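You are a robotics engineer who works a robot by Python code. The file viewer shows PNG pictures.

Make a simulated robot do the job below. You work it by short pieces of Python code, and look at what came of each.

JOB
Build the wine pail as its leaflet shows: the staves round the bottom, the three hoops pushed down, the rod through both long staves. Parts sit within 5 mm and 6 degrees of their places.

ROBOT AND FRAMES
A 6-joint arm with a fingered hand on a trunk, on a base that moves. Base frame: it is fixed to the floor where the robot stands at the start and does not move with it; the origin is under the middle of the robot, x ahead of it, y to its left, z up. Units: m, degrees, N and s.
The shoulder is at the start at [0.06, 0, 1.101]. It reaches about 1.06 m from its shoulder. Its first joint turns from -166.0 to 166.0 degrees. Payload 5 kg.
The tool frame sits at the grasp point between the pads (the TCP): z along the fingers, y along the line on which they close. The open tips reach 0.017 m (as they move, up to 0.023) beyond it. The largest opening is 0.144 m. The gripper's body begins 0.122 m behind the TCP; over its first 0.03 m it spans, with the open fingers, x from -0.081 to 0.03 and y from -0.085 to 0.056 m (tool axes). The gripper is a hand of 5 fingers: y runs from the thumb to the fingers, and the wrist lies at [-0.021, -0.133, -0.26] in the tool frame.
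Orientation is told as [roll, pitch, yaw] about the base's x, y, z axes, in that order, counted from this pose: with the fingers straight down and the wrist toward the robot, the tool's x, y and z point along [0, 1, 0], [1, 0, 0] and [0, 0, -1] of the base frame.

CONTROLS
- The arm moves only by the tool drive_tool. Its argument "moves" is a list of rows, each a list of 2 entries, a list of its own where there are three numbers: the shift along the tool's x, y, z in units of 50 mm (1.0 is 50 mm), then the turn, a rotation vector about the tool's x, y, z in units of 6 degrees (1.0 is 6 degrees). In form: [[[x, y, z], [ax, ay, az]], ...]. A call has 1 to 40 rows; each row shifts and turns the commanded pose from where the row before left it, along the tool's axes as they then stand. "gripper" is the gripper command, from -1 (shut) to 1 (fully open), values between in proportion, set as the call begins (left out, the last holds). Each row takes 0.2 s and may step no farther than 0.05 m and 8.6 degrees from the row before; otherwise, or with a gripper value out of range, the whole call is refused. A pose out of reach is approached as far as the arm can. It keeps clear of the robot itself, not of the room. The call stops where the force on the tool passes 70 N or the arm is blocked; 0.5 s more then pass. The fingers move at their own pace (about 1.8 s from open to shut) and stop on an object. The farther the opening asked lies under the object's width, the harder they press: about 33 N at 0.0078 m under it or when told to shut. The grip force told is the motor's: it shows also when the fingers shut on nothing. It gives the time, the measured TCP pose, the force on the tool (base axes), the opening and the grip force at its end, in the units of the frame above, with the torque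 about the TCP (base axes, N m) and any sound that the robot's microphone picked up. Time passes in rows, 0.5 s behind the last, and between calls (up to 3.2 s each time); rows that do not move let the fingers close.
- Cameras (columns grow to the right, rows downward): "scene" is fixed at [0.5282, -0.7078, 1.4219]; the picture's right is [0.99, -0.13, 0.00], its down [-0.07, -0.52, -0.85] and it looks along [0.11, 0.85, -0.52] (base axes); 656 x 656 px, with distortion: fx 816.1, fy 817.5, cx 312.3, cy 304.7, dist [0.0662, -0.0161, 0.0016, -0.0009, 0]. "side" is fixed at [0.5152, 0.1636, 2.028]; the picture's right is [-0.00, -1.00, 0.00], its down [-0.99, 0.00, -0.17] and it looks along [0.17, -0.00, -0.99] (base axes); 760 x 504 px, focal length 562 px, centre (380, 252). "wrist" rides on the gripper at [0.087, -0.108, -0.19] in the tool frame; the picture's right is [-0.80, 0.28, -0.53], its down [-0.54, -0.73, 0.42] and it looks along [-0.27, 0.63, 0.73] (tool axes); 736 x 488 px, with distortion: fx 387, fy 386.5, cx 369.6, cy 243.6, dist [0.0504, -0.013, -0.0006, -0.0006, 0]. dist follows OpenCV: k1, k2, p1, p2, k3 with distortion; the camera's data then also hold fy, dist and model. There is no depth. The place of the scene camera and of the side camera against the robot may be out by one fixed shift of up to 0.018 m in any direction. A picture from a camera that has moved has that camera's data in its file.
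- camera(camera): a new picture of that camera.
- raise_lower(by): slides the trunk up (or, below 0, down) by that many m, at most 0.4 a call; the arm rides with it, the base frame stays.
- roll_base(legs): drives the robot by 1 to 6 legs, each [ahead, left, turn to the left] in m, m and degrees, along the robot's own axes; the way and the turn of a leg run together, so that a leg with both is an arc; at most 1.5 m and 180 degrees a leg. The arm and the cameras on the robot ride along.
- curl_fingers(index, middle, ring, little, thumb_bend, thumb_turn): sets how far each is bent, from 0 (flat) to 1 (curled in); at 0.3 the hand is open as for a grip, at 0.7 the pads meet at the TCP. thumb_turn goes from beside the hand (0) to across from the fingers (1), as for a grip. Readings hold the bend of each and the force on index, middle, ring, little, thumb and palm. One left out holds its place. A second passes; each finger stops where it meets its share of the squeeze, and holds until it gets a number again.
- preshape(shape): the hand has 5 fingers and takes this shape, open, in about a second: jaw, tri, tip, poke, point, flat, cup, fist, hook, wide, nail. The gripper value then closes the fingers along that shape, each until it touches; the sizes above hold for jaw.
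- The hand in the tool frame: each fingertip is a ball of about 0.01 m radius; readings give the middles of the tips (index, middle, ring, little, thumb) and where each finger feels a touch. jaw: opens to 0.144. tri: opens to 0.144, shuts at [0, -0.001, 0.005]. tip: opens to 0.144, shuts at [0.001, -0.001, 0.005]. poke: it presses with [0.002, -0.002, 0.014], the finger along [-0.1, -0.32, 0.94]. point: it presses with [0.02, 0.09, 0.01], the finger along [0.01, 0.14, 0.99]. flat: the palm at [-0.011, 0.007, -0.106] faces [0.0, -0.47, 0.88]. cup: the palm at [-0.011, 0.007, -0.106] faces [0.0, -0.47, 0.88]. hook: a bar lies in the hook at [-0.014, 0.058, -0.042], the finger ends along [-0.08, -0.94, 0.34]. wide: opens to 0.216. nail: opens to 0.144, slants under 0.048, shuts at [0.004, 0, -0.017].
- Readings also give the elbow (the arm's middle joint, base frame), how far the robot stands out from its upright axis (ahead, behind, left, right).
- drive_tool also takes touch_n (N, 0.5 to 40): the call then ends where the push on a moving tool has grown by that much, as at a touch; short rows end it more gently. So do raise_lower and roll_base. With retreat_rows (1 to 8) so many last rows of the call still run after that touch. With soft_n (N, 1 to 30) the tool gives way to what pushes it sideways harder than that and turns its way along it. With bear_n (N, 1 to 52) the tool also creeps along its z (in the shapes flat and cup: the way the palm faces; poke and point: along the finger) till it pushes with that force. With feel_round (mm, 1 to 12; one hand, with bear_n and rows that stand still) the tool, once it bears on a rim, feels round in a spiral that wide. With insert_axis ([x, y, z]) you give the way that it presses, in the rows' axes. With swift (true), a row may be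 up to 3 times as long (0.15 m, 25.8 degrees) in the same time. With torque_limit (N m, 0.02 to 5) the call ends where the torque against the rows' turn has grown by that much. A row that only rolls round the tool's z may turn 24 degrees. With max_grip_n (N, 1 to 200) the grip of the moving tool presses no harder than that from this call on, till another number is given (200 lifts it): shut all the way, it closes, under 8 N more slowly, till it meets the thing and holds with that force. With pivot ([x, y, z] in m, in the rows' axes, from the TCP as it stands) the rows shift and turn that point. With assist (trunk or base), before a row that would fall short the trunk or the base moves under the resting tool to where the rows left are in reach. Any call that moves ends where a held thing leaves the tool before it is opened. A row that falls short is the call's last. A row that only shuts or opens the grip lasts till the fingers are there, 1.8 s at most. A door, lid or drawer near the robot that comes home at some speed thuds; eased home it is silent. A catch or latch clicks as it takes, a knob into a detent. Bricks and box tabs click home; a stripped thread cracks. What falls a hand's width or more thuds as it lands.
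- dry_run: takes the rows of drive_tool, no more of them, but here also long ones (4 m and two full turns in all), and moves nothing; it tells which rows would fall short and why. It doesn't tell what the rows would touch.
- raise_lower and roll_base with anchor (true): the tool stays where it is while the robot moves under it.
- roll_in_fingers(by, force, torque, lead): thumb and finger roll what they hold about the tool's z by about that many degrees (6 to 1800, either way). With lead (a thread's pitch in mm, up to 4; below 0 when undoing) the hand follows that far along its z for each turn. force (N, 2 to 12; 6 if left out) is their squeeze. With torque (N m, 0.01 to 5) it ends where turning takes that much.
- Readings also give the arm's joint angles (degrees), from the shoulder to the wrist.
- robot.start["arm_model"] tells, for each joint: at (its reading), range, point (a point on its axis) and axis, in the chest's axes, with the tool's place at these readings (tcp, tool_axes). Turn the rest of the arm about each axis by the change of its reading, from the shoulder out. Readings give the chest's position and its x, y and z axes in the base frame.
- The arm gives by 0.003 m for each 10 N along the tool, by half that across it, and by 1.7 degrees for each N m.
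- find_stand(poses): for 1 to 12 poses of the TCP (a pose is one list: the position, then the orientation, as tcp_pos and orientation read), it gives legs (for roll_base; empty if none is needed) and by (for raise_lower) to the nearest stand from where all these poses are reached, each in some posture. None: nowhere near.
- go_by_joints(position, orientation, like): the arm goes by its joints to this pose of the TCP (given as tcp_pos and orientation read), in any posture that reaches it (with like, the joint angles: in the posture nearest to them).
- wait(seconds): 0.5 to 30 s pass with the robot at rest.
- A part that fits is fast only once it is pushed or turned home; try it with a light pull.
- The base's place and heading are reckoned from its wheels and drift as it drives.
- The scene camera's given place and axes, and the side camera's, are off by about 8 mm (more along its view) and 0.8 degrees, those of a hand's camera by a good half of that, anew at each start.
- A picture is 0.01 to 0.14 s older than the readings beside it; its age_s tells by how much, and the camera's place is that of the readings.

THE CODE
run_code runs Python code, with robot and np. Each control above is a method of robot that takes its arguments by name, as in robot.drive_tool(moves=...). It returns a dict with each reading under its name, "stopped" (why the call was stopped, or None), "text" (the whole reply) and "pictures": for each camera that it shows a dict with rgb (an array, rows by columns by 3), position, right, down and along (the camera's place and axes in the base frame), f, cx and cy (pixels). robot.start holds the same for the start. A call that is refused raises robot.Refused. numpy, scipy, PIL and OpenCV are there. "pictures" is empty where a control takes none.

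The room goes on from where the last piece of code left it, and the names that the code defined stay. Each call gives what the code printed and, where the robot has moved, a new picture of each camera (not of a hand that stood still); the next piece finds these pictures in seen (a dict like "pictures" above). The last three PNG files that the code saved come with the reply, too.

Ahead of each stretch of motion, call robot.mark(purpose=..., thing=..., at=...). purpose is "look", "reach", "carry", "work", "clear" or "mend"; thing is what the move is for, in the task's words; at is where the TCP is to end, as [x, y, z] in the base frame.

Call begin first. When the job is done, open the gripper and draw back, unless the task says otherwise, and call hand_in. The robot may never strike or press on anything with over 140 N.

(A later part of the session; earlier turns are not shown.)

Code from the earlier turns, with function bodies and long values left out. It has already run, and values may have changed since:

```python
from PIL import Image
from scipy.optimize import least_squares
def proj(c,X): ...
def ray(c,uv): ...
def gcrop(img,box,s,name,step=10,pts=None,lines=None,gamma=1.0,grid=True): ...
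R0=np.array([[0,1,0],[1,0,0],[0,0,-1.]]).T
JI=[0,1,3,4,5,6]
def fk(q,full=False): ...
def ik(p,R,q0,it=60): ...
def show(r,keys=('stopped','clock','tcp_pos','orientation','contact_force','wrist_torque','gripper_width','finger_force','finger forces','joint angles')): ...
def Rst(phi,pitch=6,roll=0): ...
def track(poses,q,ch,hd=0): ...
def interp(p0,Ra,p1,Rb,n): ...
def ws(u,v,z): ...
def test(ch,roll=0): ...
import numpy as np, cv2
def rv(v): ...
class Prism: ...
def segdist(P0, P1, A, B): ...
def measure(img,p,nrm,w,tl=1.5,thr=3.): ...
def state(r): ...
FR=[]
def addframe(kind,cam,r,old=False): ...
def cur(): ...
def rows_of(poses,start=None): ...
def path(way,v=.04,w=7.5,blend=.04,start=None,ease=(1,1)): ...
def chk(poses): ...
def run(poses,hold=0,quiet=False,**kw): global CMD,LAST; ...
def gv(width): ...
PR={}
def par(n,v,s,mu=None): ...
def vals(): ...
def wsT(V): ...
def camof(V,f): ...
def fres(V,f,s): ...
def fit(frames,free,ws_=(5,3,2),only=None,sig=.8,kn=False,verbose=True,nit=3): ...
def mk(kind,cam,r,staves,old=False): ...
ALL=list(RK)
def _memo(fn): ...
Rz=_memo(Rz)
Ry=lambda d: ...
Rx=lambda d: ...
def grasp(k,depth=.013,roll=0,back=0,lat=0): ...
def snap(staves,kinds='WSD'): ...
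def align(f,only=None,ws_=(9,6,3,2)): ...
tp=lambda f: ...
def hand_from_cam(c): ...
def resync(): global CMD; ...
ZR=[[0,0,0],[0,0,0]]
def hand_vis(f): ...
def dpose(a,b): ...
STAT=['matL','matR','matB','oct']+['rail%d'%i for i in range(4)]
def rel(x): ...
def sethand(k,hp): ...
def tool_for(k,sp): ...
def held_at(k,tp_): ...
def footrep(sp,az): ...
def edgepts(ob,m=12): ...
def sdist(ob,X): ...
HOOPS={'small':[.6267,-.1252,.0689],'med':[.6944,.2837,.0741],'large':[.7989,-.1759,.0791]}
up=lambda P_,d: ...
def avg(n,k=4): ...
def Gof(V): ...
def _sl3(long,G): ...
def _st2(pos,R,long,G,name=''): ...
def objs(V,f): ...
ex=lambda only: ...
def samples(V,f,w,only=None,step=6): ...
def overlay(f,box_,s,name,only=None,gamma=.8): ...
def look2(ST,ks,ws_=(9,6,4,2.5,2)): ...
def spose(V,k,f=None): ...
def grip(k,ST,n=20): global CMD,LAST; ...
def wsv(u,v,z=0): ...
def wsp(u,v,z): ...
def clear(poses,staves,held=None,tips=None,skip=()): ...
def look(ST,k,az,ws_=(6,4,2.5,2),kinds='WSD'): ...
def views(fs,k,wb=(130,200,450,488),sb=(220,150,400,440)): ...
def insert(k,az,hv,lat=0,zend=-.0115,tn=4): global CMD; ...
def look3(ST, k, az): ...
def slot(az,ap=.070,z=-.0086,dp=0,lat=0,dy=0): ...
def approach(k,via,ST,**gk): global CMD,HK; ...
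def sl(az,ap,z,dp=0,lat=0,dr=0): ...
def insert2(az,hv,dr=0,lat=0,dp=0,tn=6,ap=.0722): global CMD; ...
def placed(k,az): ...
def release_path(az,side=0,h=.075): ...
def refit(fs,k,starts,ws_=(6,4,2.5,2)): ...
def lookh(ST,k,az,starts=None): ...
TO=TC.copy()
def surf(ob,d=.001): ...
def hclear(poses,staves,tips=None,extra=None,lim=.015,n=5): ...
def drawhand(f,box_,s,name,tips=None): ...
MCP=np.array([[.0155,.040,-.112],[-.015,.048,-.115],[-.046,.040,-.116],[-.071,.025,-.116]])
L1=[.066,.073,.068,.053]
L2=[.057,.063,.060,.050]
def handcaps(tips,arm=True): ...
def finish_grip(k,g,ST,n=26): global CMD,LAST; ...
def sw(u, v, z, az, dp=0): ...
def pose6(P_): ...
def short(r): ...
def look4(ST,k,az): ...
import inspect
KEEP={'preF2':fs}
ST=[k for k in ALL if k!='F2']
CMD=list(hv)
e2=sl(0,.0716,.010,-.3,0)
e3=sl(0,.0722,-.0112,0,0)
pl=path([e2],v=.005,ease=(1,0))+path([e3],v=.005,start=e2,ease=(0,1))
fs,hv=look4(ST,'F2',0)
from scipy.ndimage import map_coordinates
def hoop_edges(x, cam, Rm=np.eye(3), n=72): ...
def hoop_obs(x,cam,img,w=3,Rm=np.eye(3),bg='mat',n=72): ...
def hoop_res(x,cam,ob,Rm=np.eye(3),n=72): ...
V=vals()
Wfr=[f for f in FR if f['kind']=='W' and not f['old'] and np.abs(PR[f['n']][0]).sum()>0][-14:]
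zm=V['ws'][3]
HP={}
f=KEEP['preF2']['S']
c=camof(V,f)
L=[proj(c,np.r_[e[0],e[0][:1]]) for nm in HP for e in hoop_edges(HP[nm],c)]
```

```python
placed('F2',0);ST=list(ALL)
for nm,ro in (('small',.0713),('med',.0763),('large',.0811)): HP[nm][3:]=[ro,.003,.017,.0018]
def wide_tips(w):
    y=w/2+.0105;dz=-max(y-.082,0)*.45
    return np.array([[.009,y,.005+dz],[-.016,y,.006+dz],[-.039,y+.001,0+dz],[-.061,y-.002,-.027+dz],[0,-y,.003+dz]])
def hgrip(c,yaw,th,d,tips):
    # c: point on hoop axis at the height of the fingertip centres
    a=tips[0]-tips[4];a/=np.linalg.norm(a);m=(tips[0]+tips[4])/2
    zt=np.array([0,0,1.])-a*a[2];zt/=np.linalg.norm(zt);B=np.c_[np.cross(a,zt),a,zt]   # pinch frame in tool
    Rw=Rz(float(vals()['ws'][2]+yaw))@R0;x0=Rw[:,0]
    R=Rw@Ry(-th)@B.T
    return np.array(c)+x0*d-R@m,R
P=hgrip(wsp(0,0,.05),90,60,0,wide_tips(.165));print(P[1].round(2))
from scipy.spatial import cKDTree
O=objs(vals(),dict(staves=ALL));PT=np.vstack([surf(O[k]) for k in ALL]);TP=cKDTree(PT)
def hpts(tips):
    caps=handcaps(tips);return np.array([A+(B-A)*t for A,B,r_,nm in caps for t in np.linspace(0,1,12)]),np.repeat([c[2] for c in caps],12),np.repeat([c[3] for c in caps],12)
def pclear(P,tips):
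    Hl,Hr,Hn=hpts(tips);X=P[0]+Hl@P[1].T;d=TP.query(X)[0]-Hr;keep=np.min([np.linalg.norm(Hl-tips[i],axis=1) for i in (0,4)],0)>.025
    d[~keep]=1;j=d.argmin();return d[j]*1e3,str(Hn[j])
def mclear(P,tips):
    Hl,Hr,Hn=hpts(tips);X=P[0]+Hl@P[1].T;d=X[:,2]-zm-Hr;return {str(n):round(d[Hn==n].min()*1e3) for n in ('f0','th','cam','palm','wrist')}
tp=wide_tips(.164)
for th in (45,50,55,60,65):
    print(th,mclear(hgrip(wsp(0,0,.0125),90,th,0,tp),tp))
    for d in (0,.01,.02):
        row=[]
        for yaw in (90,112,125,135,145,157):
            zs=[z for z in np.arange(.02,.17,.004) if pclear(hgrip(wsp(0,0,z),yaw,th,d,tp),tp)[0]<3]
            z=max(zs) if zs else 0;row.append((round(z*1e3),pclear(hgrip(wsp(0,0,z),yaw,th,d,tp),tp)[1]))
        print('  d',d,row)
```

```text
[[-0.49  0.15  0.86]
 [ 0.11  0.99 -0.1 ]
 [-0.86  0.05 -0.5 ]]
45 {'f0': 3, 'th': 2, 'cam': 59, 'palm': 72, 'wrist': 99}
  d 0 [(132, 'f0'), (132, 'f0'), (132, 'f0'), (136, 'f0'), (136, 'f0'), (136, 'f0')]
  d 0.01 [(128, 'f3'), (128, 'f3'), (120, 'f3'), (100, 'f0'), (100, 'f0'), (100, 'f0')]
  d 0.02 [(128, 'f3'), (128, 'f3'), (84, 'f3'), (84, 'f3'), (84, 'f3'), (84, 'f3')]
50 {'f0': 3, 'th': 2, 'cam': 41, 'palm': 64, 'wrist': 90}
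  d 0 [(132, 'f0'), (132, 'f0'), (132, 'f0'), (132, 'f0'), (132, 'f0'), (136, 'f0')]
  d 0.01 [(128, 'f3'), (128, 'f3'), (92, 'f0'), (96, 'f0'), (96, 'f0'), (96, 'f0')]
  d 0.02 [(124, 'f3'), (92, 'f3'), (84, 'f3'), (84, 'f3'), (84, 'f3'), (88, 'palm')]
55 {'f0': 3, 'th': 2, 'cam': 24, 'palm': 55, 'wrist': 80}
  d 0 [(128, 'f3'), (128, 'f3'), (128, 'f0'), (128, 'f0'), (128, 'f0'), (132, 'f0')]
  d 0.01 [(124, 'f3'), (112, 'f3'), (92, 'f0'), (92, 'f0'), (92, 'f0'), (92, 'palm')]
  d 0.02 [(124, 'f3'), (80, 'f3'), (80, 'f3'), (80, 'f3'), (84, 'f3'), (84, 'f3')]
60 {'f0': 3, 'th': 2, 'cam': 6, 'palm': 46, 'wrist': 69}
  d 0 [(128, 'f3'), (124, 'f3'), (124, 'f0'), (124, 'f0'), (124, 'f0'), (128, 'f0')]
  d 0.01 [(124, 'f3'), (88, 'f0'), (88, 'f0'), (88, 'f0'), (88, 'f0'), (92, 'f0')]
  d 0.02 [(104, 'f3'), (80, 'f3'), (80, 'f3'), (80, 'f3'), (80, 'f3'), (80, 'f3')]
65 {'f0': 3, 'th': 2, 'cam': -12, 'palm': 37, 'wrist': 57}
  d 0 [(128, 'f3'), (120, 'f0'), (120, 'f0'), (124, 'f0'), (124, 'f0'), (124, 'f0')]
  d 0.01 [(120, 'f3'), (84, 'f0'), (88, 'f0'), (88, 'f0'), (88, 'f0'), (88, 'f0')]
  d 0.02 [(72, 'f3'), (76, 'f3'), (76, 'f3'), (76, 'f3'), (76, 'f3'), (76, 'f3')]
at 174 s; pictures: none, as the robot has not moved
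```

```python
rp=release_path(0,0,.085);wy=V['ws'][2]
P1=(wsp(.045,-.085,.272),Rst(wy+8,0,-6))
way=rp+[(wsp(-.02,-.025,.268),interp(*rp[1],*P1,2)[0][1]),P1]
pl=path(way,v=.035,w=6);chk(pl);hclear([tuple(CMD)]+pl,ST,TO);hclear([P1,P1],ST,wide_tips(.216),lim=.05)
robot.mark(purpose='clear',thing='short stave (near middle)',at=rp[1][0].tolist())
r=robot.drive_tool(moves=[ZR],gripper=gv(.036));LAST=r;show(r);print(r['fingertips'])
robot.mark(purpose='reach',thing='large hoop',at=[HP['large'][0],HP['large'][1],zm+.012])
r=run(pl);print(short(LAST))
r=robot.preshape(shape='wide');LAST=r;print(r['text'])
fs=snap(ST);align(fs['W'],only=STAT);hv=hand_vis(fs['W']);print(dpose(hv,CMD));KEEP['wide']=fs
for f in fs.values(): f['st']['p'],f['st']['R']=hv
drawhand(fs['S'],(230,0,520,290),4,'hs.png')
```

```text
rows 9 q min [-30. -24. 119. -51.  53.  -9.] max [ -3. -20. 132. -23.  72.  34.] err 0.0 smin 0.082 dq 7.0
  hand: [('B1', 'f3', 2.7, 0.0), ('B1', 'f2', 3.0, 0.6), ('F2', 'th', 6.6, 0.0), ('B3', 'f0', 7.1, 0.0), ('F3', 'f1', 11.6, 1.0), ('F2', 'f1', 11.9, 1.0), ('F2', 'f0', 12.2, 1.4), ('F1', 'f0', 13.0, 1.4)]
  hand: []
{'stopped': None, 'clock': 175.8, 'tcp_pos': [0.5797, 0.0673, 0.9843], 'orientation': [-11.7, 6.7, -9.1], 'contact_force': [-0.4, -0.1, 0.0], 'wrist_torque': [-0.02, 0.02, 0.0], 'gripper_width': 0.0361, 'finger_force': 0.0, 'finger forces': [0.0, 0.0, 0.0, 0.0, 0.0, 0.1], 'joint angles': [-30.7, -19.5, 0.0, 133.1, -50.9, 62.1, 36.1]}
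   mean force [0.24, -0.15, 0.15]
   joints allow a turn about the tool's z of [190.0, -150.0]
[[0.0129, 0.0284, 0.0062], [-0.0116, 0.0281, 0.0054], [-0.0346, -0.01, -0.0788], [-0.0515, -0.0115, -0.0892], [-0.0008, -0.0303, 0.0045]]
{'stopped': None, 'clock': 178.2, 'tcp_pos': [0.67, -0.0316, 1.1028], 'orientation': [-5.8, 0.3, 0.3], 'contact_force': [0.3, 0.2, -1.3], 'wrist_torque': [0.01, -0.03, 0.0], 'gripper_width': 0.0361, 'finger_force': 0.1, 'finger forces': [0.0, 0.0, 0.0, 0.0, 0.0, 0.1], 'joint angles': [-2.9, -20.9, 0.0, 119.0, -22.6, 53.2, -9.5]}
   joints allow a turn about the tool's z of [140.0, -110.0]
  off mm [ 0.7 -1.6 -1.1] deg [ 0.2   0.3  -0.13]
[]
clock: 179.1
tcp_pos: [0.6701, -0.0316, 1.1026]
orientation: [-6.0, 0.0, 0.3]
contact_force: [0.0, -0.2, 0.0]
wrist_torque: [-0.03, -0.01, 0.01]
gripper_width: 0.213
finger_force: 0.0
shape: wide
bend: [0.16, 0.17, 0.15, 0.09, 0.0, 1.0]
finger forces: [0.0, 0.1, 0.0, 0.0, 0.1, 0.0]
fingertips: [[0.0087, 0.1145, -0.0226], [-0.0151, 0.1155, -0.0221], [-0.04, 0.1145, -0.0246], [-0.0661, 0.1021, -0.0448], [-0.0017, -0.1168, -0.0215]]
joint angles: [-3.0, -21.1, 0.0, 119.2, -22.8, 52.9, -9.2]
elbow: [0.1256, -0.0492, 1.3825]
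trunk travel left (down, up): [-0.449, 0.141]
robot x, y, heading: [0.1531, -0.0433, 0.2]
stands out: [0.651, 0.319, 0.319, 0.319]
chest position: [0.1562, -0.0421, 1.0386]
chest axes: [[1.0, -0.0012, -0.0003], [0.0012, 1.0, -0.0004], [0.0003, 0.0004, 1.0]]
n123 [ 0.0001  0.0018  0.001  -0.0033  0.0011  0.    ] 388 0.15
(array([ 0.1, -1.8, -1.2]), array([ 0.18, -0.02,  0.06]))
at 179 s; pictures: scene, wrist, side, hs.png
```

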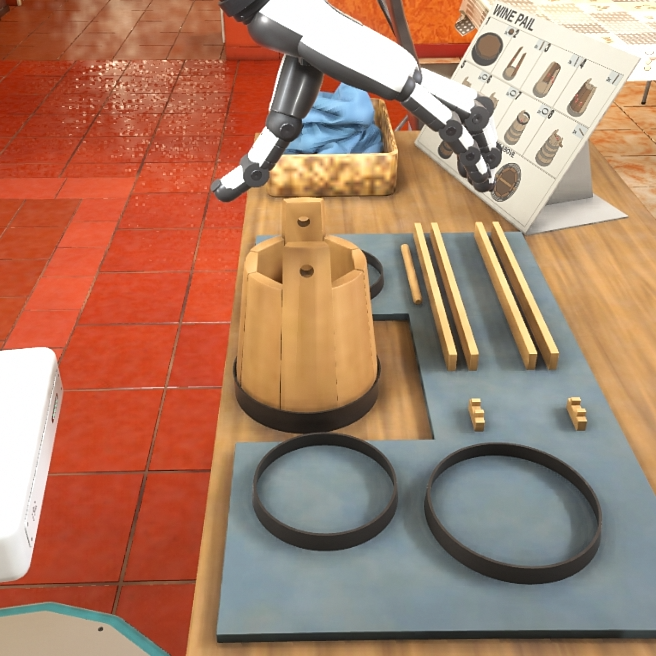

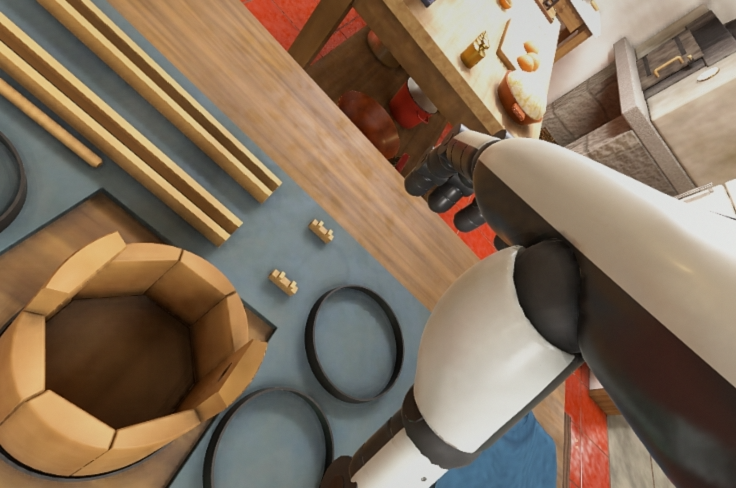

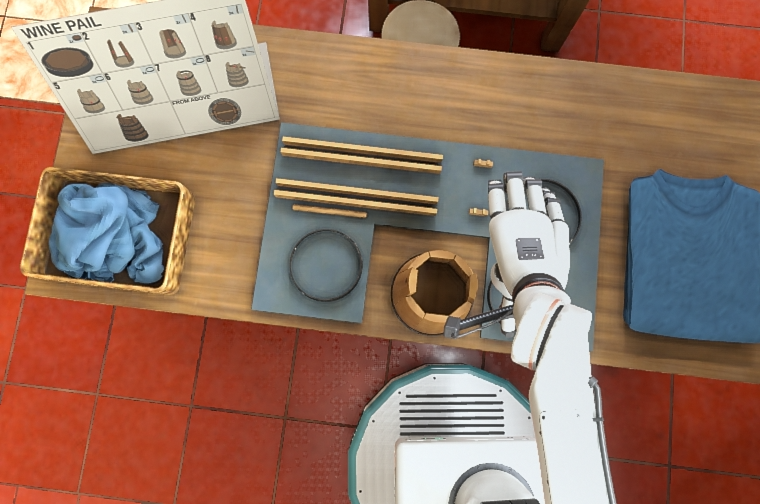

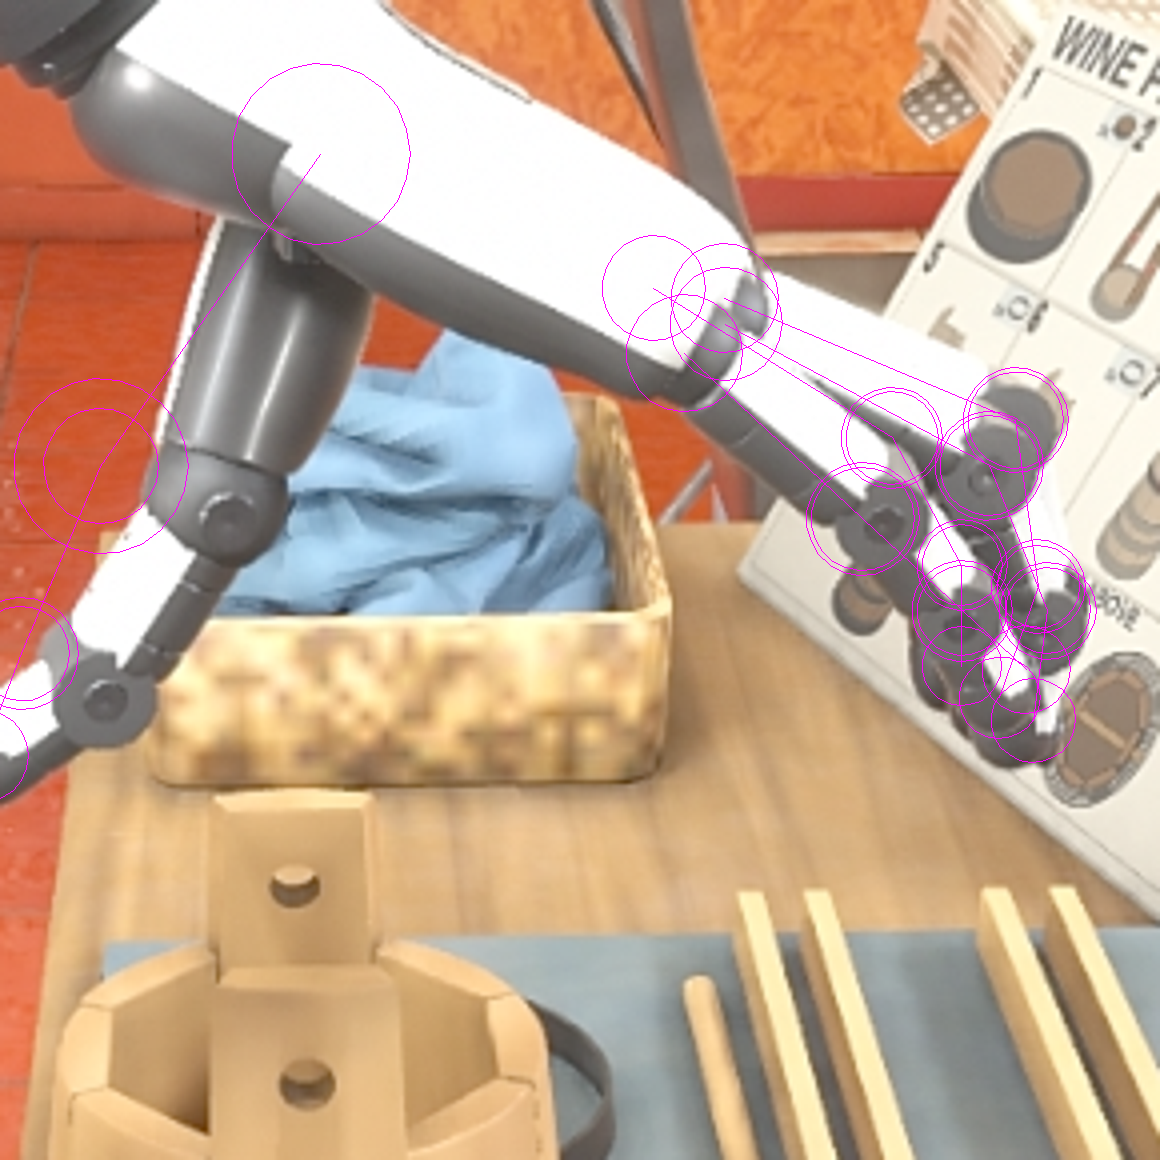

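```python
def toolgrid(f,box,s,name,x=0,gamma=.7):
    c=camof(vals(),f);p,R=f['st']['p'],f['st']['R'];L=[]
    for y in np.arange(-.14,.141,.02): L.append(proj(c,[p+R@[x,y,z] for z in np.linspace(-.16,.02,10)]))
    for z in np.arange(-.16,.021,.02): L.append(proj(c,[p+R@[x,y,z] for y in np.linspace(-.14,.14,10)]))
    gcrop(f['cam']['rgb'],box,s,name,lines=L,grid=False,gamma=gamma,pts=proj(c,[p]+[p+R@t for t in np.array(f['st']['tips'])]))
def ontool(f,uv,x=0):
    c=camof(vals(),f);p,R=f['st']['p'],f['st']['R'];out=[]
    for q in uv:
        d=np.array(ray(c,q)).reshape(-1)[-3:];o=R.T@(c['position']-p);d=R.T@d;out.append(o+d*(x-o[0])/d[0])
    return np.array(out)
toolgrid(fs['S'],(190,0,520,240),4.5,'g1.png')
Image.fromarray(robot.start['pictures']['scene']['rgb']).save('g2.png');print(robot.start['tcp_pos'],robot.start['orientation'],robot.start['fingertips'],robot.start['bend'])
print([(i,f['st']['tips'][4],f['st']['p']) for i,f in enumerate(FR) if f['kind']=='S'][:14])
```

```text
[0.4239, -0.2915, 1.1547] [0.0, 0.1, 0.0] [[0.0097, 0.0809, 0.0049], [-0.0153, 0.0819, 0.006], [-0.0388, 0.0831, 0.0002], [-0.0609, 0.0798, -0.0258], [0.0002, -0.0833, 0.0032]] [0.3, 0.3, 0.3, 0.3, 0.3, 0.97]
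[(0, array([ 0.0002, -0.0833,  0.0032]), array([ 0.4239, -0.2915,  1.1547])), (3, array([ 0.0002, -0.082 ,  0.0032]), array([ 0.5872, -0.2322,  1.2257])), (7, array([-0.0004, -0.0361,  0.0033]), array([0.7007, 0.0016, 1.2035])), (9, array([-0.0004, -0.0348,  0.0033]), array([0.9618, 0.1538, 1.0803])), (12, array([-0.0005, -0.0148,  0.0041]), array([0.9616, 0.157 , 1.042 ])), (15, array([-0.0005, -0.0148,  0.0041]), array([0.642 , 0.1151, 1.0745])), (18, array([-0.0005, -0.0148,  0.0041]), array([0.6431, 0.1151, 1.034 ])), (21, array([ 0.0002, -0.0324,  0.0052]), array([0.6407, 0.1105, 1.0872])), (25, array([-0.0006, -0.016 ,  0.0037]), array([0.626 , 0.0099, 1.0793])), (28, array([-0.0006, -0.016 ,  0.0037]), array([0.6282, 0.0069, 1.0503])), (31, array([-0.0006, -0.016 ,  0.0037]), array([0.6278, 0.0082, 1.0365])), (34, array([-0.0011, -0.0323,  0.0038]), array([0.63  , 0.0123, 1.086 ])), (39, array([ 0.0006, -0.0165,  0.0035]), array([ 0.897 , -0.0193,  1.0774])), (42, array([ 0.0006, -0.0165,  0.0035]), array([0.6834, 0.0206, 1.0237]))]
at 179 s; pictures: g1.png, g2.png
```

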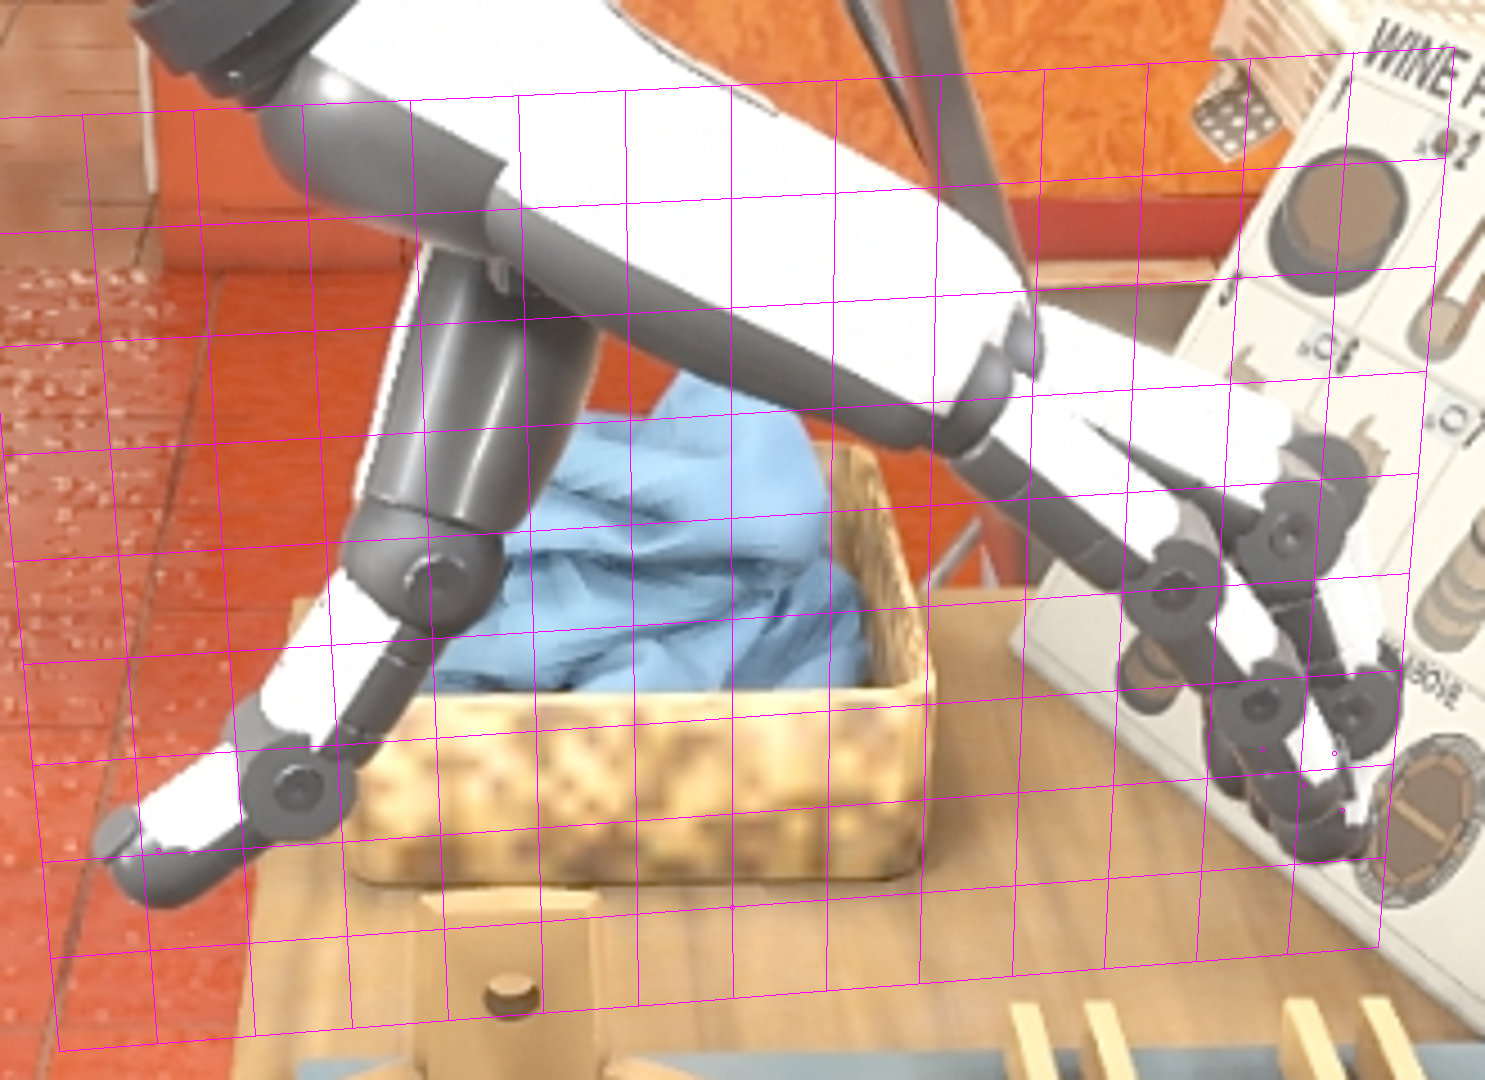

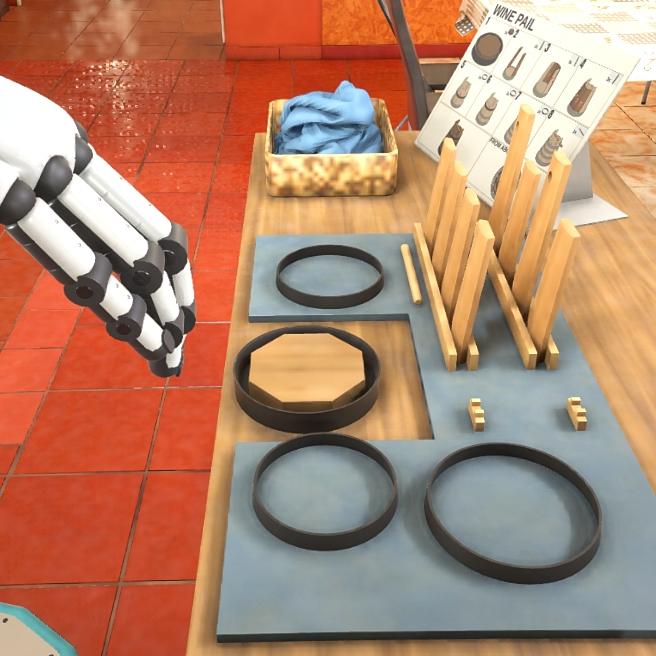

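```python
toolgrid(FR[3],(40,0,480,220),3.3,'g2.png')
toolgrid(KEEP['hovF2']['S'],(130,40,330,270),4.5,'g3.png')
f=KEEP['wide']['S'];px=lambda X,Y:(190+X/4.5-.5,Y/4.5-.5)
print(ontool(f,[px(437,578),px(297,788)],-.012),ontool(f,[px(158,850)],0),ontool(f,[px(595,345),px(520,525),px(425,255),px(355,500)],0.003))
```

```text
[[-0.012  -0.0601 -0.075 ]
 [-0.012  -0.0893 -0.0355]] [[ 0.     -0.1169 -0.021 ]] [[ 0.003  -0.0261 -0.114 ]
 [ 0.003  -0.0416 -0.0806]
 [ 0.003  -0.0582 -0.1322]
 [ 0.003  -0.0737 -0.0873]]
at 179 s; pictures: g2.png, g3.png
```

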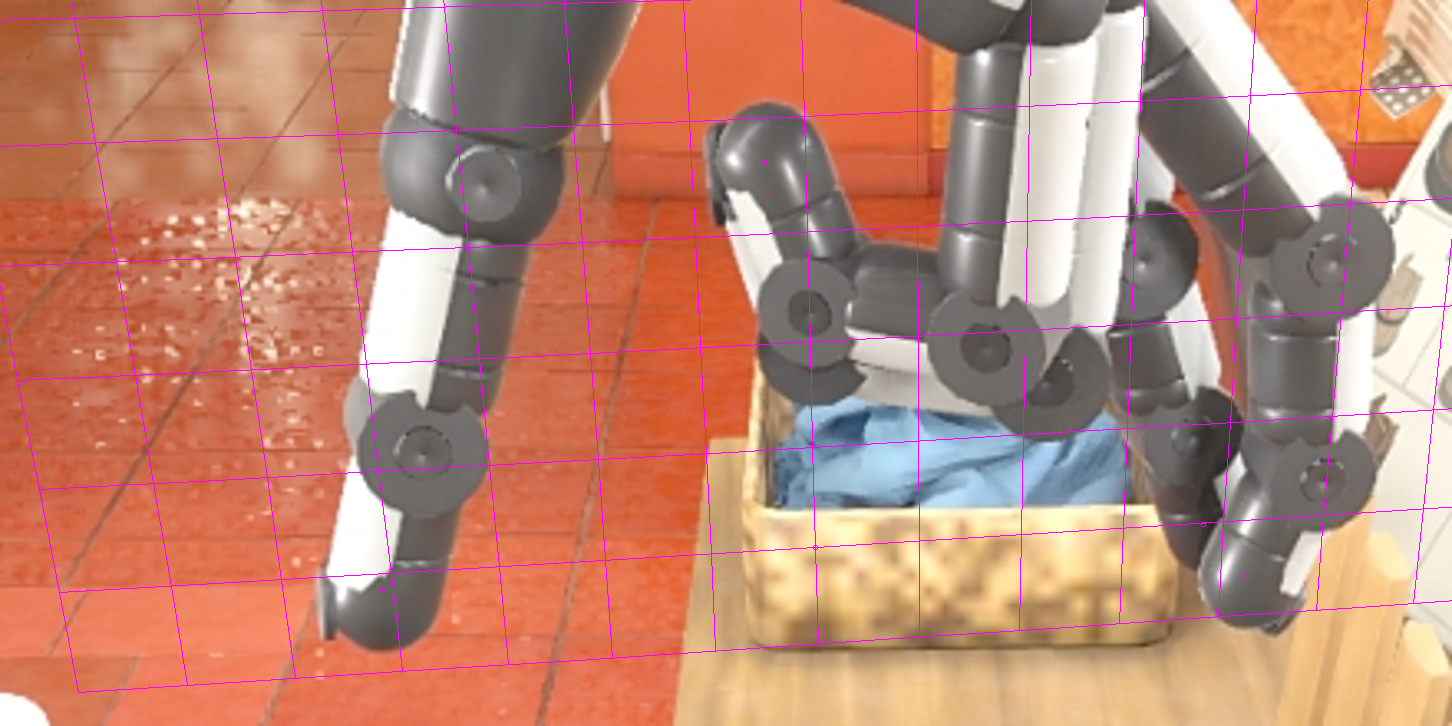

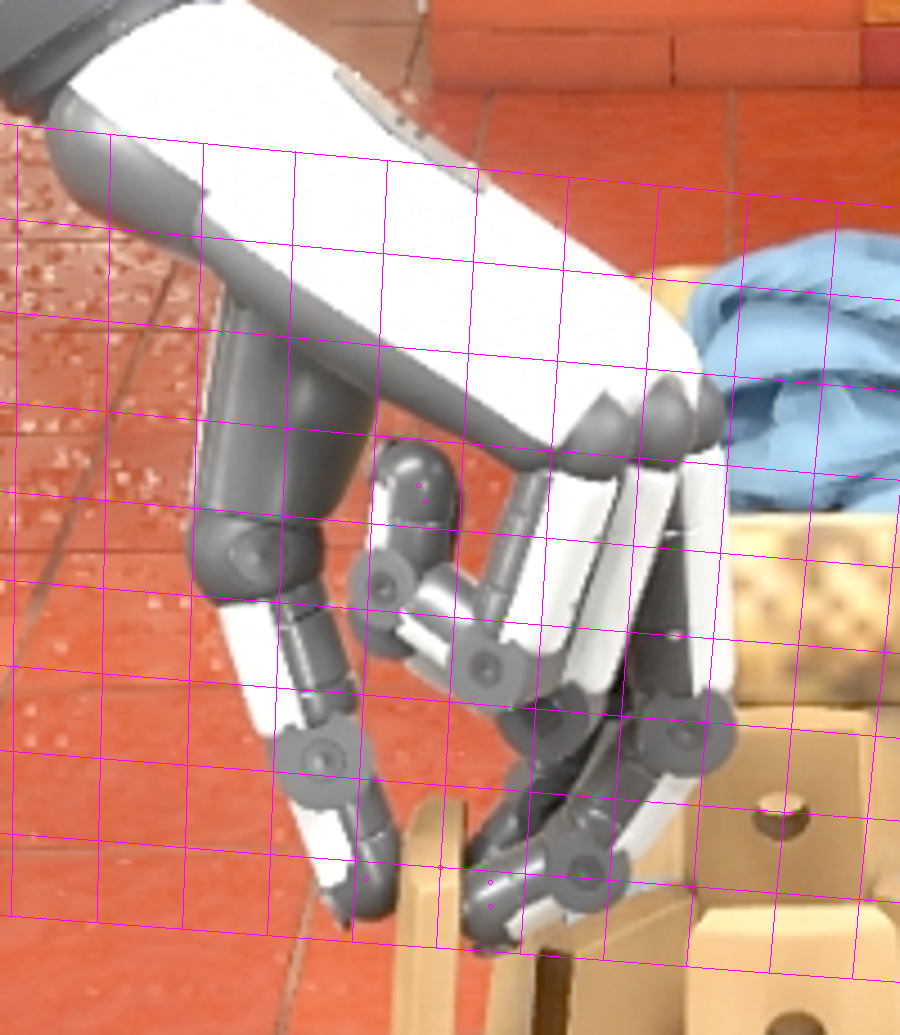

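```python
TW=np.array([[0.0087,0.1145,-0.0226],[-0.0151,0.1155,-0.0221],[-0.04,0.1145,-0.0246],[-0.0661,0.1021,-0.0448],[-0.0017,-0.1168,-0.0215]])
TJ=np.array([[0.0092,0.0815,0.005],[-0.0156,0.082,0.006],[-0.039,0.083,0.0],[-0.061,0.08,-0.0265],[0,-0.083,0.003]])
TS=np.array([[0.009,0.01,0.006],[-0.016,0.01,0.006],[-0.039,0.011,0],[-0.06,0.014,-0.017],[0,-0.011,0.004]])
THB=np.array([0.004,-.036,-.128])
def tip_at(k,w):
    if w<=.144: return TS[k]+(TJ[k]-TS[k])*w/.144
    s=(w-.144)/(.213-.144);c=MCP[k] if k<4 else np.array([0,-.058,-.074]);a,b=TJ[k]-c,TW[k]-c
    r_=np.hypot(*a[1:])*(1-s)+np.hypot(*b[1:])*s+(.002*4*s*(1-s) if k==4 else 0);an=np.arctan2(a[1],a[2])*(1-s)+np.arctan2(b[1],b[2])*s
    return np.array([TJ[k][0]*(1-s)+TW[k][0]*s,c[1]+r_*np.sin(an),c[2]+r_*np.cos(an)])
def tips_at(ws): return np.array([tip_at(k,w) for k,w in enumerate(np.broadcast_to(ws,5))])
_hc0=handcaps
def handcaps(tips,arm=True):
    Cp=[c for c in _hc0(tips,arm) if c[3]!='th'];t=np.array(tips[4]);yy=[-.1168,-.093,-.082,-.017]
    I=lambda v:np.interp(t[1],yy,v)
    mm=np.array([.002,I([-.060,-.059,-.058,-.044]),I([-.075,-.074,-.073,-.068])]);ip=np.array([t[0]*.6,I([-.089,-.077,-.072,-.029]),I([-.0355,-.027,-.025,-.022])])
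    return Cp+[(THB,mm+[0,.003,-.012],.018,'th'),(mm,mm,.0145,'th'),(mm,ip,.0105,'th'),(ip,ip,.0115,'th'),(ip,t,.0105,'th')]
def hoop_sd(X,hp):
    # signed distance and outward normal from points (hoop frame, z up from bottom) to hoop
    Rto,t,h,dR=hp;r_=np.hypot(X[:,0],X[:,1]);z=np.clip(X[:,2]-(r_-Rto)*dR/h,0,h);ro=Rto+dR*(1-z/h);rc=np.clip(r_,ro-t,ro)
    C=np.c_[X[:,:2]*(rc/r_)[:,None],z];D=X-C;d=np.linalg.norm(D,axis=1);return d,D/(d[:,None]+1e-9),C
def digit_pts(k,w):
    tp=tips_at(.16);tp[k]=tip_at(k,w);nm='f%d'%k if k<4 else 'th';cs=[c for c in handcaps(tp,False) if c[3]==nm]
    return np.array([A+(B-A)*t for A,B,r_,n_ in cs for t in np.linspace(0,1,10)]),np.repeat([c[2] for c in cs],10)
WS=np.arange(.21,.06,-.002);DG=[[digit_pts(k,w) for w in WS] for k in range(5)];DGP=[np.array([d[0] for d in DG[k]]) for k in range(5)];DGR=[DG[k][0][1] for k in range(5)]
def close_on(p,R,hp):
    out=[]
    for k in range(5):
        X=p+DGP[k].reshape(-1,3)@R.T;d,N,C=hoop_sd(X,hp);d=d.reshape(len(WS),-1)-DGR[k];m=d.min(1);i=np.argmax(m<0)
        if m[i]>=0 or i==0: out.append(None);continue
        w=WS[i-1]+(WS[i]-WS[i-1])*m[i-1]/(m[i-1]-m[i]);j=i*d.shape[1]+d[i].argmin();out.append((w,C[j],N[j]))
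    return out
def gpose(th,ro,d,lat,h,ks):
    # hoop frame: x toward the hand body; tilt th (+ index down), tips ks + thumb levelled
    tp=tips_at(.16);f_=tp[list(ks)].mean(0);a=f_-tp[4];a/=np.linalg.norm(a);m=(f_+tp[4])/2
    zt=np.array([0,0,1.])-a*a[2];zt/=np.linalg.norm(zt);B=np.c_[np.cross(a,zt),a,zt]
    Rw=np.diag([1.,-1,-1]) if th>0 else np.diag([-1.,1,-1])
    R=Rx(ro)@Rw@Ry(-th)@B.T
    return np.array([d,lat,h])-R@m,R
def gworld(g,c,ang): Q=Rz(float(V['ws'][2]+ang));return np.array(c)+Q@g[0],Q@g[1]
def report(g,hp,ks,angs=(),under=.008):
    co=close_on(*g,hp)
    if any(co[k] is None for k in list(ks)+[4]): return print('no contact')
    wc=min(co[k][0] for k in list(ks)+[4])-under;tp=tips_at([max(c[0],wc) if c else wc for c in co])
    Hl,Hr,Hn=hpts(tp);X=g[0]+Hl@g[1].T;zc=X[:,2]-Hr
    F=np.mean([co[k][1] for k in ks],0);u=F-co[4][1];u/=np.linalg.norm(u);dd=(F[0]+co[4][1][0])/2
    s='w '+' '.join('%d'%(c[0]*1e3) if c else '-' for c in co)+' | fr '+' '.join('%.0f/%.0f(z%.0f)'%(np.degrees(np.arccos(abs(co[k][2]@u))),np.degrees(np.arcsin(co[k][2][2])),co[k][1][2]*1e3) for k in list(ks)+[4])+' d %.0f | mat %.1f %s'%(dd*1e3,zc.min()*1e3,Hn[zc.argmin()])
    for ang in angs:
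        lo=None
        for z in np.arange(.16,.02,-.004):
            P=gworld(g,wsp(0,0,z),ang);d=TP.query(P[0]+Hl@P[1].T,distance_upper_bound=.04)[0]-Hr
            if d.min()<.001: lo=(round(z*1e3),str(Hn[d.argmin()]));break
        s+=' %d:%s'%(ang,lo)
    print(s);return tp
hp=HP['large'][3:]
for th,ks in ((55,[0]),(-45,[2,3]),(-50,[2,3]),(-55,[2,3])):
    for d in (.025,.035,.045):
        print(th,d,end=' ');report(gpose(th,0,d,0,.0125,ks),hp,ks,(135,180,225))
```

```text
55 0.025 w 154 - - - 159 | fr 23/6(z16) 26/15(z17) d 31 | mat 1.9 f0 135:(116, 'f3') 180:(116, 'f3') 225:(76, 'f3')
55 0.035 w 148 - - - 151 | fr 24/7(z9) 23/6(z14) d 31 | mat 0.6 f0 135:(112, 'f3') 180:(108, 'f3') 225:(84, 'f1')
55 0.045 w 141 - - - 143 | fr 28/7(z8) 28/7(z10) d 38 | mat -0.4 f0 135:(92, 'f1') 180:(88, 'f1') 225:(92, 'f1')
-45 0.025 w - 159 156 124 156 | fr 12/7(z10) 31/7(z8) 30/27(z17) d 25 | mat -0.6 f3 135:(160, 'f0') 180:(160, 'f0') 225:(136, 'f0')
-45 0.035 w - 160 153 110 148 | fr 15/7(z9) 37/7(z6) 25/12(z17) d 32 | mat -2.0 f3 135:(160, 'f0') 180:(160, 'f0') 225:(144, 'f0')
-45 0.045 w - 160 149 90 139 | fr 18/7(z8) 44/7(z4) 29/6(z14) d 39 | mat -4.0 f3 135:(128, 'f0') 180:(160, 'f0') 225:(160, 'f0')
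-50 0.025 w - 154 155 125 156 | fr 12/7(z11) 31/7(z6) 27/24(z17) d 25 | mat -1.9 f3 135:(160, 'f0') 180:(160, 'f0') 225:(140, 'f0')
-50 0.035 w - 154 153 111 148 | fr 15/7(z10) 37/7(z5) 24/11(z17) d 32 | mat -3.4 f3 135:(128, 'f0') 180:(160, 'f0') 225:(148, 'f0')
-50 0.045 w - 154 149 92 139 | fr 17/7(z9) 42/7(z3) 28/6(z12) d 38 | mat -5.4 f3 135:(124, 'f0') 180:(160, 'f0') 225:(160, 'f0')
-55 0.025 w - 144 155 126 156 | fr 12/6(z13) 31/7(z5) 25/20(z17) d 25 | mat -3.2 f3 135:(160, 'f0') 180:(160, 'f0') 225:(144, 'f0')
-55 0.035 w - - 153 113 148 | fr 16/6(z12) 37/7(z3) 24/9(z17) d 32 | mat -4.7 f3 135:(144, 'f1') 180:(160, 'f0') 225:(152, 'f0')
-55 0.045 w - 144 148 94 138 | fr 17/6(z11) 42/7(z1) 28/6(z12) d 38 | mat -6.7 f3 135:(128, 'f1') 180:(160, 'f0') 225:(160, 'f0')
at 179 s; pictures: none, as the robot has not moved
```

```python
def report2(g,hp,angs=(),wo=.213,quiet=False,mid=False):
    co=close_on(*g,hp)
    if co[0] is None or co[4] is None: return None
    tp=tips_at([co[0][0],wo,wo,wo,co[4][0]])
    Hl,Hr,Hn=hpts(tp);X=g[0]+Hl@g[1].T;zc=X[:,2]-Hr
    F=co[0][1];u=F-co[4][1];u/=np.linalg.norm(u);mm=(F+co[4][1])/2;dd=np.hypot(*mm[:2])
    fr=[np.degrees(np.arccos(abs(co[k][2]@u))) for k in (0,4)]
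    s='w %d %d'%(co[0][0]*1e3,co[4][0]*1e3)+' | fr '+' '.join('%.0f/%.0f(z%.0f)'%(a,np.degrees(np.arcsin(co[k][2][2])),co[k][1][2]*1e3) for a,k in zip(fr,(0,4)))+' d %.0f | mat %.1f %s'%(dd*1e3,zc.min()*1e3,Hn[zc.argmin()])
    for ang in angs:
        lo=None
        for z in np.arange(.16,.016,-.004):
            P=gworld(g,wsp(0,0,z),ang);d=TP.query(P[0]+Hl@P[1].T,distance_upper_bound=.04)[0]-Hr
            if d.min()<.001: lo=(round(z*1e3),str(Hn[d.argmin()]));break
        s+=' %d:%s'%(ang,lo)
    if not quiet: print(s)
    return tp,co
for th in (50,58,70,85):
  for d in (.01,.02,.03,.04):
    for lat in (0,.012):
        print(th,d,lat,end=' ');report2(gpose(th,0,d,lat,.0125,[0]),hp,(202,225,240)) or print()
```

```text
50 0.01 0 w 158 168 | fr 13/6(z11) 39/40(z17) d 15 | mat 2.7 f0 202:(84, 'th') 225:(84, 'th') 240:(84, 'th')
50 0.01 0.012 w 179 145 | fr 13/6(z16) 26/24(z17) d 16 | mat 0.4 th 202:(100, 'f3') 225:(64, 'palm') 240:(72, 'palm')
50 0.02 0 w 156 163 | fr 21/9(z17) 29/22(z17) d 26 | mat 2.3 f0 202:(64, 'th') 225:(64, 'th') 240:(64, 'th')
50 0.02 0.012 w 175 139 | fr 18/6(z15) 20/12(z17) d 23 | mat 0.3 th 202:(60, 'f3') 225:(60, 'f3') 240:(72, 'palm')
50 0.03 0 w 151 155 | fr 25/6(z13) 28/17(z17) d 32 | mat 1.1 f0 202:(44, 'f3') 225:(48, 'f3') 240:(48, 'f3')
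50 0.03 0.012 w 169 132 | fr 20/6(z14) 21/6(z10) d 27 | mat 0.4 th 202:(56, 'f3') 225:(56, 'f3') 240:(60, 'palm')
50 0.04 0 w 145 147 | fr 25/7(z8) 25/7(z10) d 33 | mat -0.4 f0 202:(32, 'f3') 225:(36, 'f3') 240:(36, 'f3')
50 0.04 0.012 w 163 124 | fr 26/6(z12) 26/6(z10) d 35 | mat 0.5 th 202:(52, 'f3') 225:(52, 'f3') 240:(52, 'f3')
58 0.01 0 w 158 170 | fr 15/6(z11) 40/40(z17) d 17 | mat 2.8 f0 202:(72, 'th') 225:(72, 'th') 240:(72, 'th')
58 0.01 0.012 w 178 145 | fr 13/6(z16) 19/16(z17) d 16 | mat 0.7 th 202:(60, 'f3') 225:(60, 'f3') 240:(72, 'palm')
58 0.02 0 w 156 163 | fr 21/6(z15) 31/25(z17) d 27 | mat 2.4 f0 202:(56, 'th') 225:(56, 'th') 240:(52, 'th')
58 0.02 0.012 w 175 139 | fr 18/6(z15) 17/6(z17) d 23 | mat 0.7 th 202:(56, 'f3') 225:(56, 'f3') 240:(56, 'f3')
58 0.03 0 w 151 155 | fr 24/6(z12) 24/10(z17) d 32 | mat 1.4 f0 202:(32, 'th') 225:(32, 'th') 240:(32, 'th')
58 0.03 0.012 w 169 132 | fr 20/6(z13) 21/6(z10) d 27 | mat 0.8 th 202:(48, 'f3') 225:(48, 'f3') 240:(48, 'f3')
58 0.04 0 w 145 147 | fr 25/7(z8) 25/7(z10) d 33 | mat 0.2 f0 202:(28, 'f0') 225:(28, 'f0') 240:(28, 'f0')
58 0.04 0.012 w 163 124 | fr 26/6(z12) 26/6(z10) d 35 | mat 0.9 th 202:(24, 'th') 225:(24, 'f0') 240:(28, 'f0')
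70 0.01 0 w 158 181 | fr 18/6(z11) 38/37(z17) d 22 | mat -31.1 cam 202:(40, 'th') 225:(36, 'th') 240:(36, 'th')
70 0.01 0.012 w 178 149 | fr 18/6(z14) 30/26(z17) d 23 | mat -31.1 cam 202:(56, 'f3') 225:(56, 'f3') 240:(56, 'f3')
70 0.02 0 w 156 168 | fr 29/6(z17) 41/31(z17) d 39 | mat -31.1 cam 202:(36, 'th') 225:(32, 'th') 240:(36, 'th')
70 0.02 0.012 w 174 138 | fr 18/6(z14) 18/6(z15) d 24 | mat -31.1 cam 202:(24, 'th') 225:(28, 'f0') 240:(28, 'f0')
70 0.03 0 w 151 155 | fr 25/6(z11) 24/6(z15) d 32 | mat -31.1 cam 202:(28, 'th') 225:(28, 'f0') 240:(28, 'th')
70 0.03 0.012 w 169 132 | fr 20/6(z13) 20/6(z11) d 27 | mat -31.1 cam 202:(24, 'th') 225:(28, 'f0') 240:(24, 'f0')
70 0.04 0 w 145 147 | fr 25/7(z9) 24/6(z11) d 33 | mat -31.1 cam 202:(24, 'f0') 225:(28, 'f0') 240:(28, 'f0')
70 0.04 0.012 w 163 124 | fr 26/6(z12) 26/6(z11) d 35 | mat -31.1 cam 202:(24, 'th') 225:(24, 'f0') 240:(28, 'f0')
85 0.01 0 w 157 186 | fr 25/7(z12) 24/6(z15) d 33 | mat -90.7 cam 202:(28, 'th') 225:(24, 'th') 240:(28, 'f0')
85 0.01 0.012 w 179 152 | fr 18/6(z13) 18/6(z14) d 24 | mat -90.7 cam 202:(24, 'th') 225:(24, 'th') 240:(24, 'th')
85 0.02 0 w 156 171 | fr 30/6(z11) 29/6(z14) d 40 | mat -90.7 cam 202:(28, 'f0') 225:(28, 'f0') 240:(28, 'f0')
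85 0.02 0.012 w 174 138 | fr 19/6(z12) 19/6(z13) d 25 | mat -90.7 cam 202:(24, 'th') 225:(28, 'th') 240:(28, 'f0')
85 0.03 0 w 151 155 | fr 24/7(z11) 24/6(z13) d 33 | mat -90.7 cam 202:(28, 'th') 225:(28, 'f0') 240:(28, 'f0')
85 0.03 0.012 w 169 132 | fr 20/6(z12) 20/6(z12) d 27 | mat -90.7 cam 202:(24, 'th') 225:(28, 'f0') 240:(24, 'f0')
85 0.04 0 w 145 147 | fr 24/7(z11) 24/6(z11) d 33 | mat -90.7 cam 202:(24, 'f0') 225:(28, 'f0') 240:(28, 'f0')
85 0.04 0.012 w 162 124 | fr 26/6(z12) 26/6(z12) d 35 | mat -90.7 cam 202:(24, 'th') 225:(24, 'f0') 240:(28, 'f0')
at 179 s; pictures: none, as the robot has not moved
```

```python
for th in (60,62):
  for d in (.024,.028,.032):
    for lat in (.004,.008,.012):
        print(th,d,lat,end=' ');report2(gpose(th,0,d,lat,.0132,[0]),hp,(195,210,225)) or print()
g0=gpose(60,0,.028,.008,.0132,[0]);q=np.array(LAST['joint angles'])[JI];ch=np.array(LAST['chest position'])
for ang in (180,195,210,225):
    print(ang)
    A=gworld(g0,HP['large'][:3],ang);B=gworld(g0,wsp(0,0,.225),ang);C=gworld(g0,wsp(0,0,.03),ang)
    pl=path([up(A,.1),A,up(A,.15),B,C],v=.02,w=4);T=track(pl,q,ch)
    for P in (A,B,C):
        i=int(np.argmin([np.linalg.norm(p[0]-P[0]) for p in pl]));print('  ',T[i].round(2))
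    print('  ',T.min(0).round(2),T.max(0).round(2))
```

```text
60 0.024 0.004 w 160 152 | fr 20/6(z12) 20/10(z17) d 26 | mat 2.0 th 195:(36, 'th') 210:(40, 'f3') 225:(40, 'f3')
60 0.024 0.008 w 166 144 | fr 20/6(z13) 20/8(z17) d 26 | mat 1.4 th 195:(48, 'f3') 210:(48, 'f3') 225:(48, 'f3')
60 0.024 0.012 w 172 135 | fr 18/6(z15) 19/6(z14) d 24 | mat 1.5 th 195:(52, 'f3') 210:(52, 'f3') 225:(52, 'f3')
60 0.028 0.004 w 158 149 | fr 22/6(z12) 22/9(z17) d 29 | mat 1.7 th 195:(28, 'th') 210:(24, 'f0') 225:(28, 'f0')
60 0.028 0.008 w 164 141 | fr 19/6(z13) 19/6(z12) d 26 | mat 1.4 th 195:(32, 'f3') 210:(36, 'f3') 225:(36, 'f3')
60 0.028 0.012 w 170 133 | fr 19/6(z14) 20/6(z11) d 25 | mat 1.6 th 195:(44, 'f3') 210:(48, 'f3') 225:(48, 'f3')
60 0.032 0.004 w 156 146 | fr 22/6(z11) 22/6(z14) d 29 | mat 1.5 th 195:(28, 'th') 210:(24, 'th') 225:(28, 'th')
60 0.032 0.008 w 162 138 | fr 21/6(z13) 21/6(z11) d 28 | mat 1.5 th 195:(28, 'th') 210:(24, 'th') 225:(28, 'th')
60 0.032 0.012 w 168 130 | fr 21/6(z14) 22/6(z11) d 29 | mat 1.6 th 195:(28, 'f3') 210:(32, 'f3') 225:(32, 'f3')
62 0.024 0.004 w 160 152 | fr 20/6(z12) 20/9(z17) d 26 | mat -0.2 cam 195:(36, 'th') 210:(32, 'th') 225:(32, 'th')
62 0.024 0.008 w 166 144 | fr 20/6(z13) 19/6(z17) d 26 | mat -0.2 cam 195:(36, 'f3') 210:(40, 'f3') 225:(40, 'f3')
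62 0.024 0.012 w 172 135 | fr 18/6(z15) 19/6(z14) d 24 | mat -0.2 cam 195:(48, 'f3') 210:(48, 'f3') 225:(48, 'f3')
62 0.028 0.004 w 158 149 | fr 21/6(z12) 20/6(z16) d 28 | mat -0.2 cam 195:(28, 'th') 210:(24, 'f0') 225:(28, 'f0')
62 0.028 0.008 w 164 141 | fr 19/6(z13) 19/6(z12) d 26 | mat -0.2 cam 195:(28, 'th') 210:(24, 'th') 225:(28, 'th')
62 0.028 0.012 w 170 133 | fr 19/6(z14) 20/6(z11) d 25 | mat -0.2 cam 195:(32, 'f3') 210:(32, 'f3') 225:(36, 'f3')
62 0.032 0.004 w 156 146 | fr 22/6(z11) 22/6(z14) d 29 | mat -0.2 cam 195:(28, 'th') 210:(24, 'th') 225:(28, 'th')
62 0.032 0.008 w 162 138 | fr 21/6(z13) 21/6(z11) d 28 | mat -0.2 cam 195:(28, 'th') 210:(24, 'th') 225:(28, 'th')
62 0.032 0.012 w 168 130 | fr 21/6(z14) 22/6(z11) d 29 | mat -0.2 cam 195:(28, 'th') 210:(24, 'f0') 225:(28, 'f0')
180
   [  37.21   23.5   128.1    76.83   72.08 -238.19    0.      0.11]
   [   1.8   -49.    157.92   69.03   37.47 -169.4     0.      0.05]
   [   1.76   -8.96  169.15  122.12   61.24 -251.3     0.      0.06]
   [  -2.63  -49.    119.89  -22.08   22.52 -251.3     0.      0.04] [ 37.21  23.5  169.28 122.12  72.08 -10.63   0.02   0.12]
195
   [  40.67   30.53  115.5    54.36   84.25 -236.93    0.      0.13]
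   [  19.36  -36.54  152.13   58.32   71.43 -196.52    0.      0.08]
   [  19.33   -1.48  161.39   83.89   72.5  -247.88    0.      0.08]
   [  -2.52  -36.54  114.23  -21.76   28.28 -247.88    0.      0.05] [ 40.68  30.53 161.49  83.89  89.18 -10.91   0.02   0.13]
210
   [  41.28   39.    100.66   35.37   98.4  -239.48    0.      0.12]
   [  27.12  -21.    140.75   42.39   94.65 -215.11    0.      0.1 ]
   [  26.01    6.97  150.4    58.93   82.1  -248.05    0.      0.1 ]
   [  -2.43  -23.4    99.31  -21.5    32.2  -248.05    0.      0.05] [ 41.28  39.   150.48  63.75 106.6  -11.11   0.02   0.12]
225
   [  39.97   47.79   83.88   17.15  115.49 -245.59    0.      0.1 ]
   [  27.8    -8.03  129.56   27.57  110.68 -229.4     0.      0.11]
   [  26.89   15.04  138.22   40.11   91.62 -249.43    0.      0.12]
   [  -2.35  -23.41   82.45  -21.27   35.02 -249.43    0.      0.06] [ 40.26  47.79 138.29  59.45 126.04 -11.3    0.02   0.12]
at 179 s; pictures: none, as the robot has not moved
```

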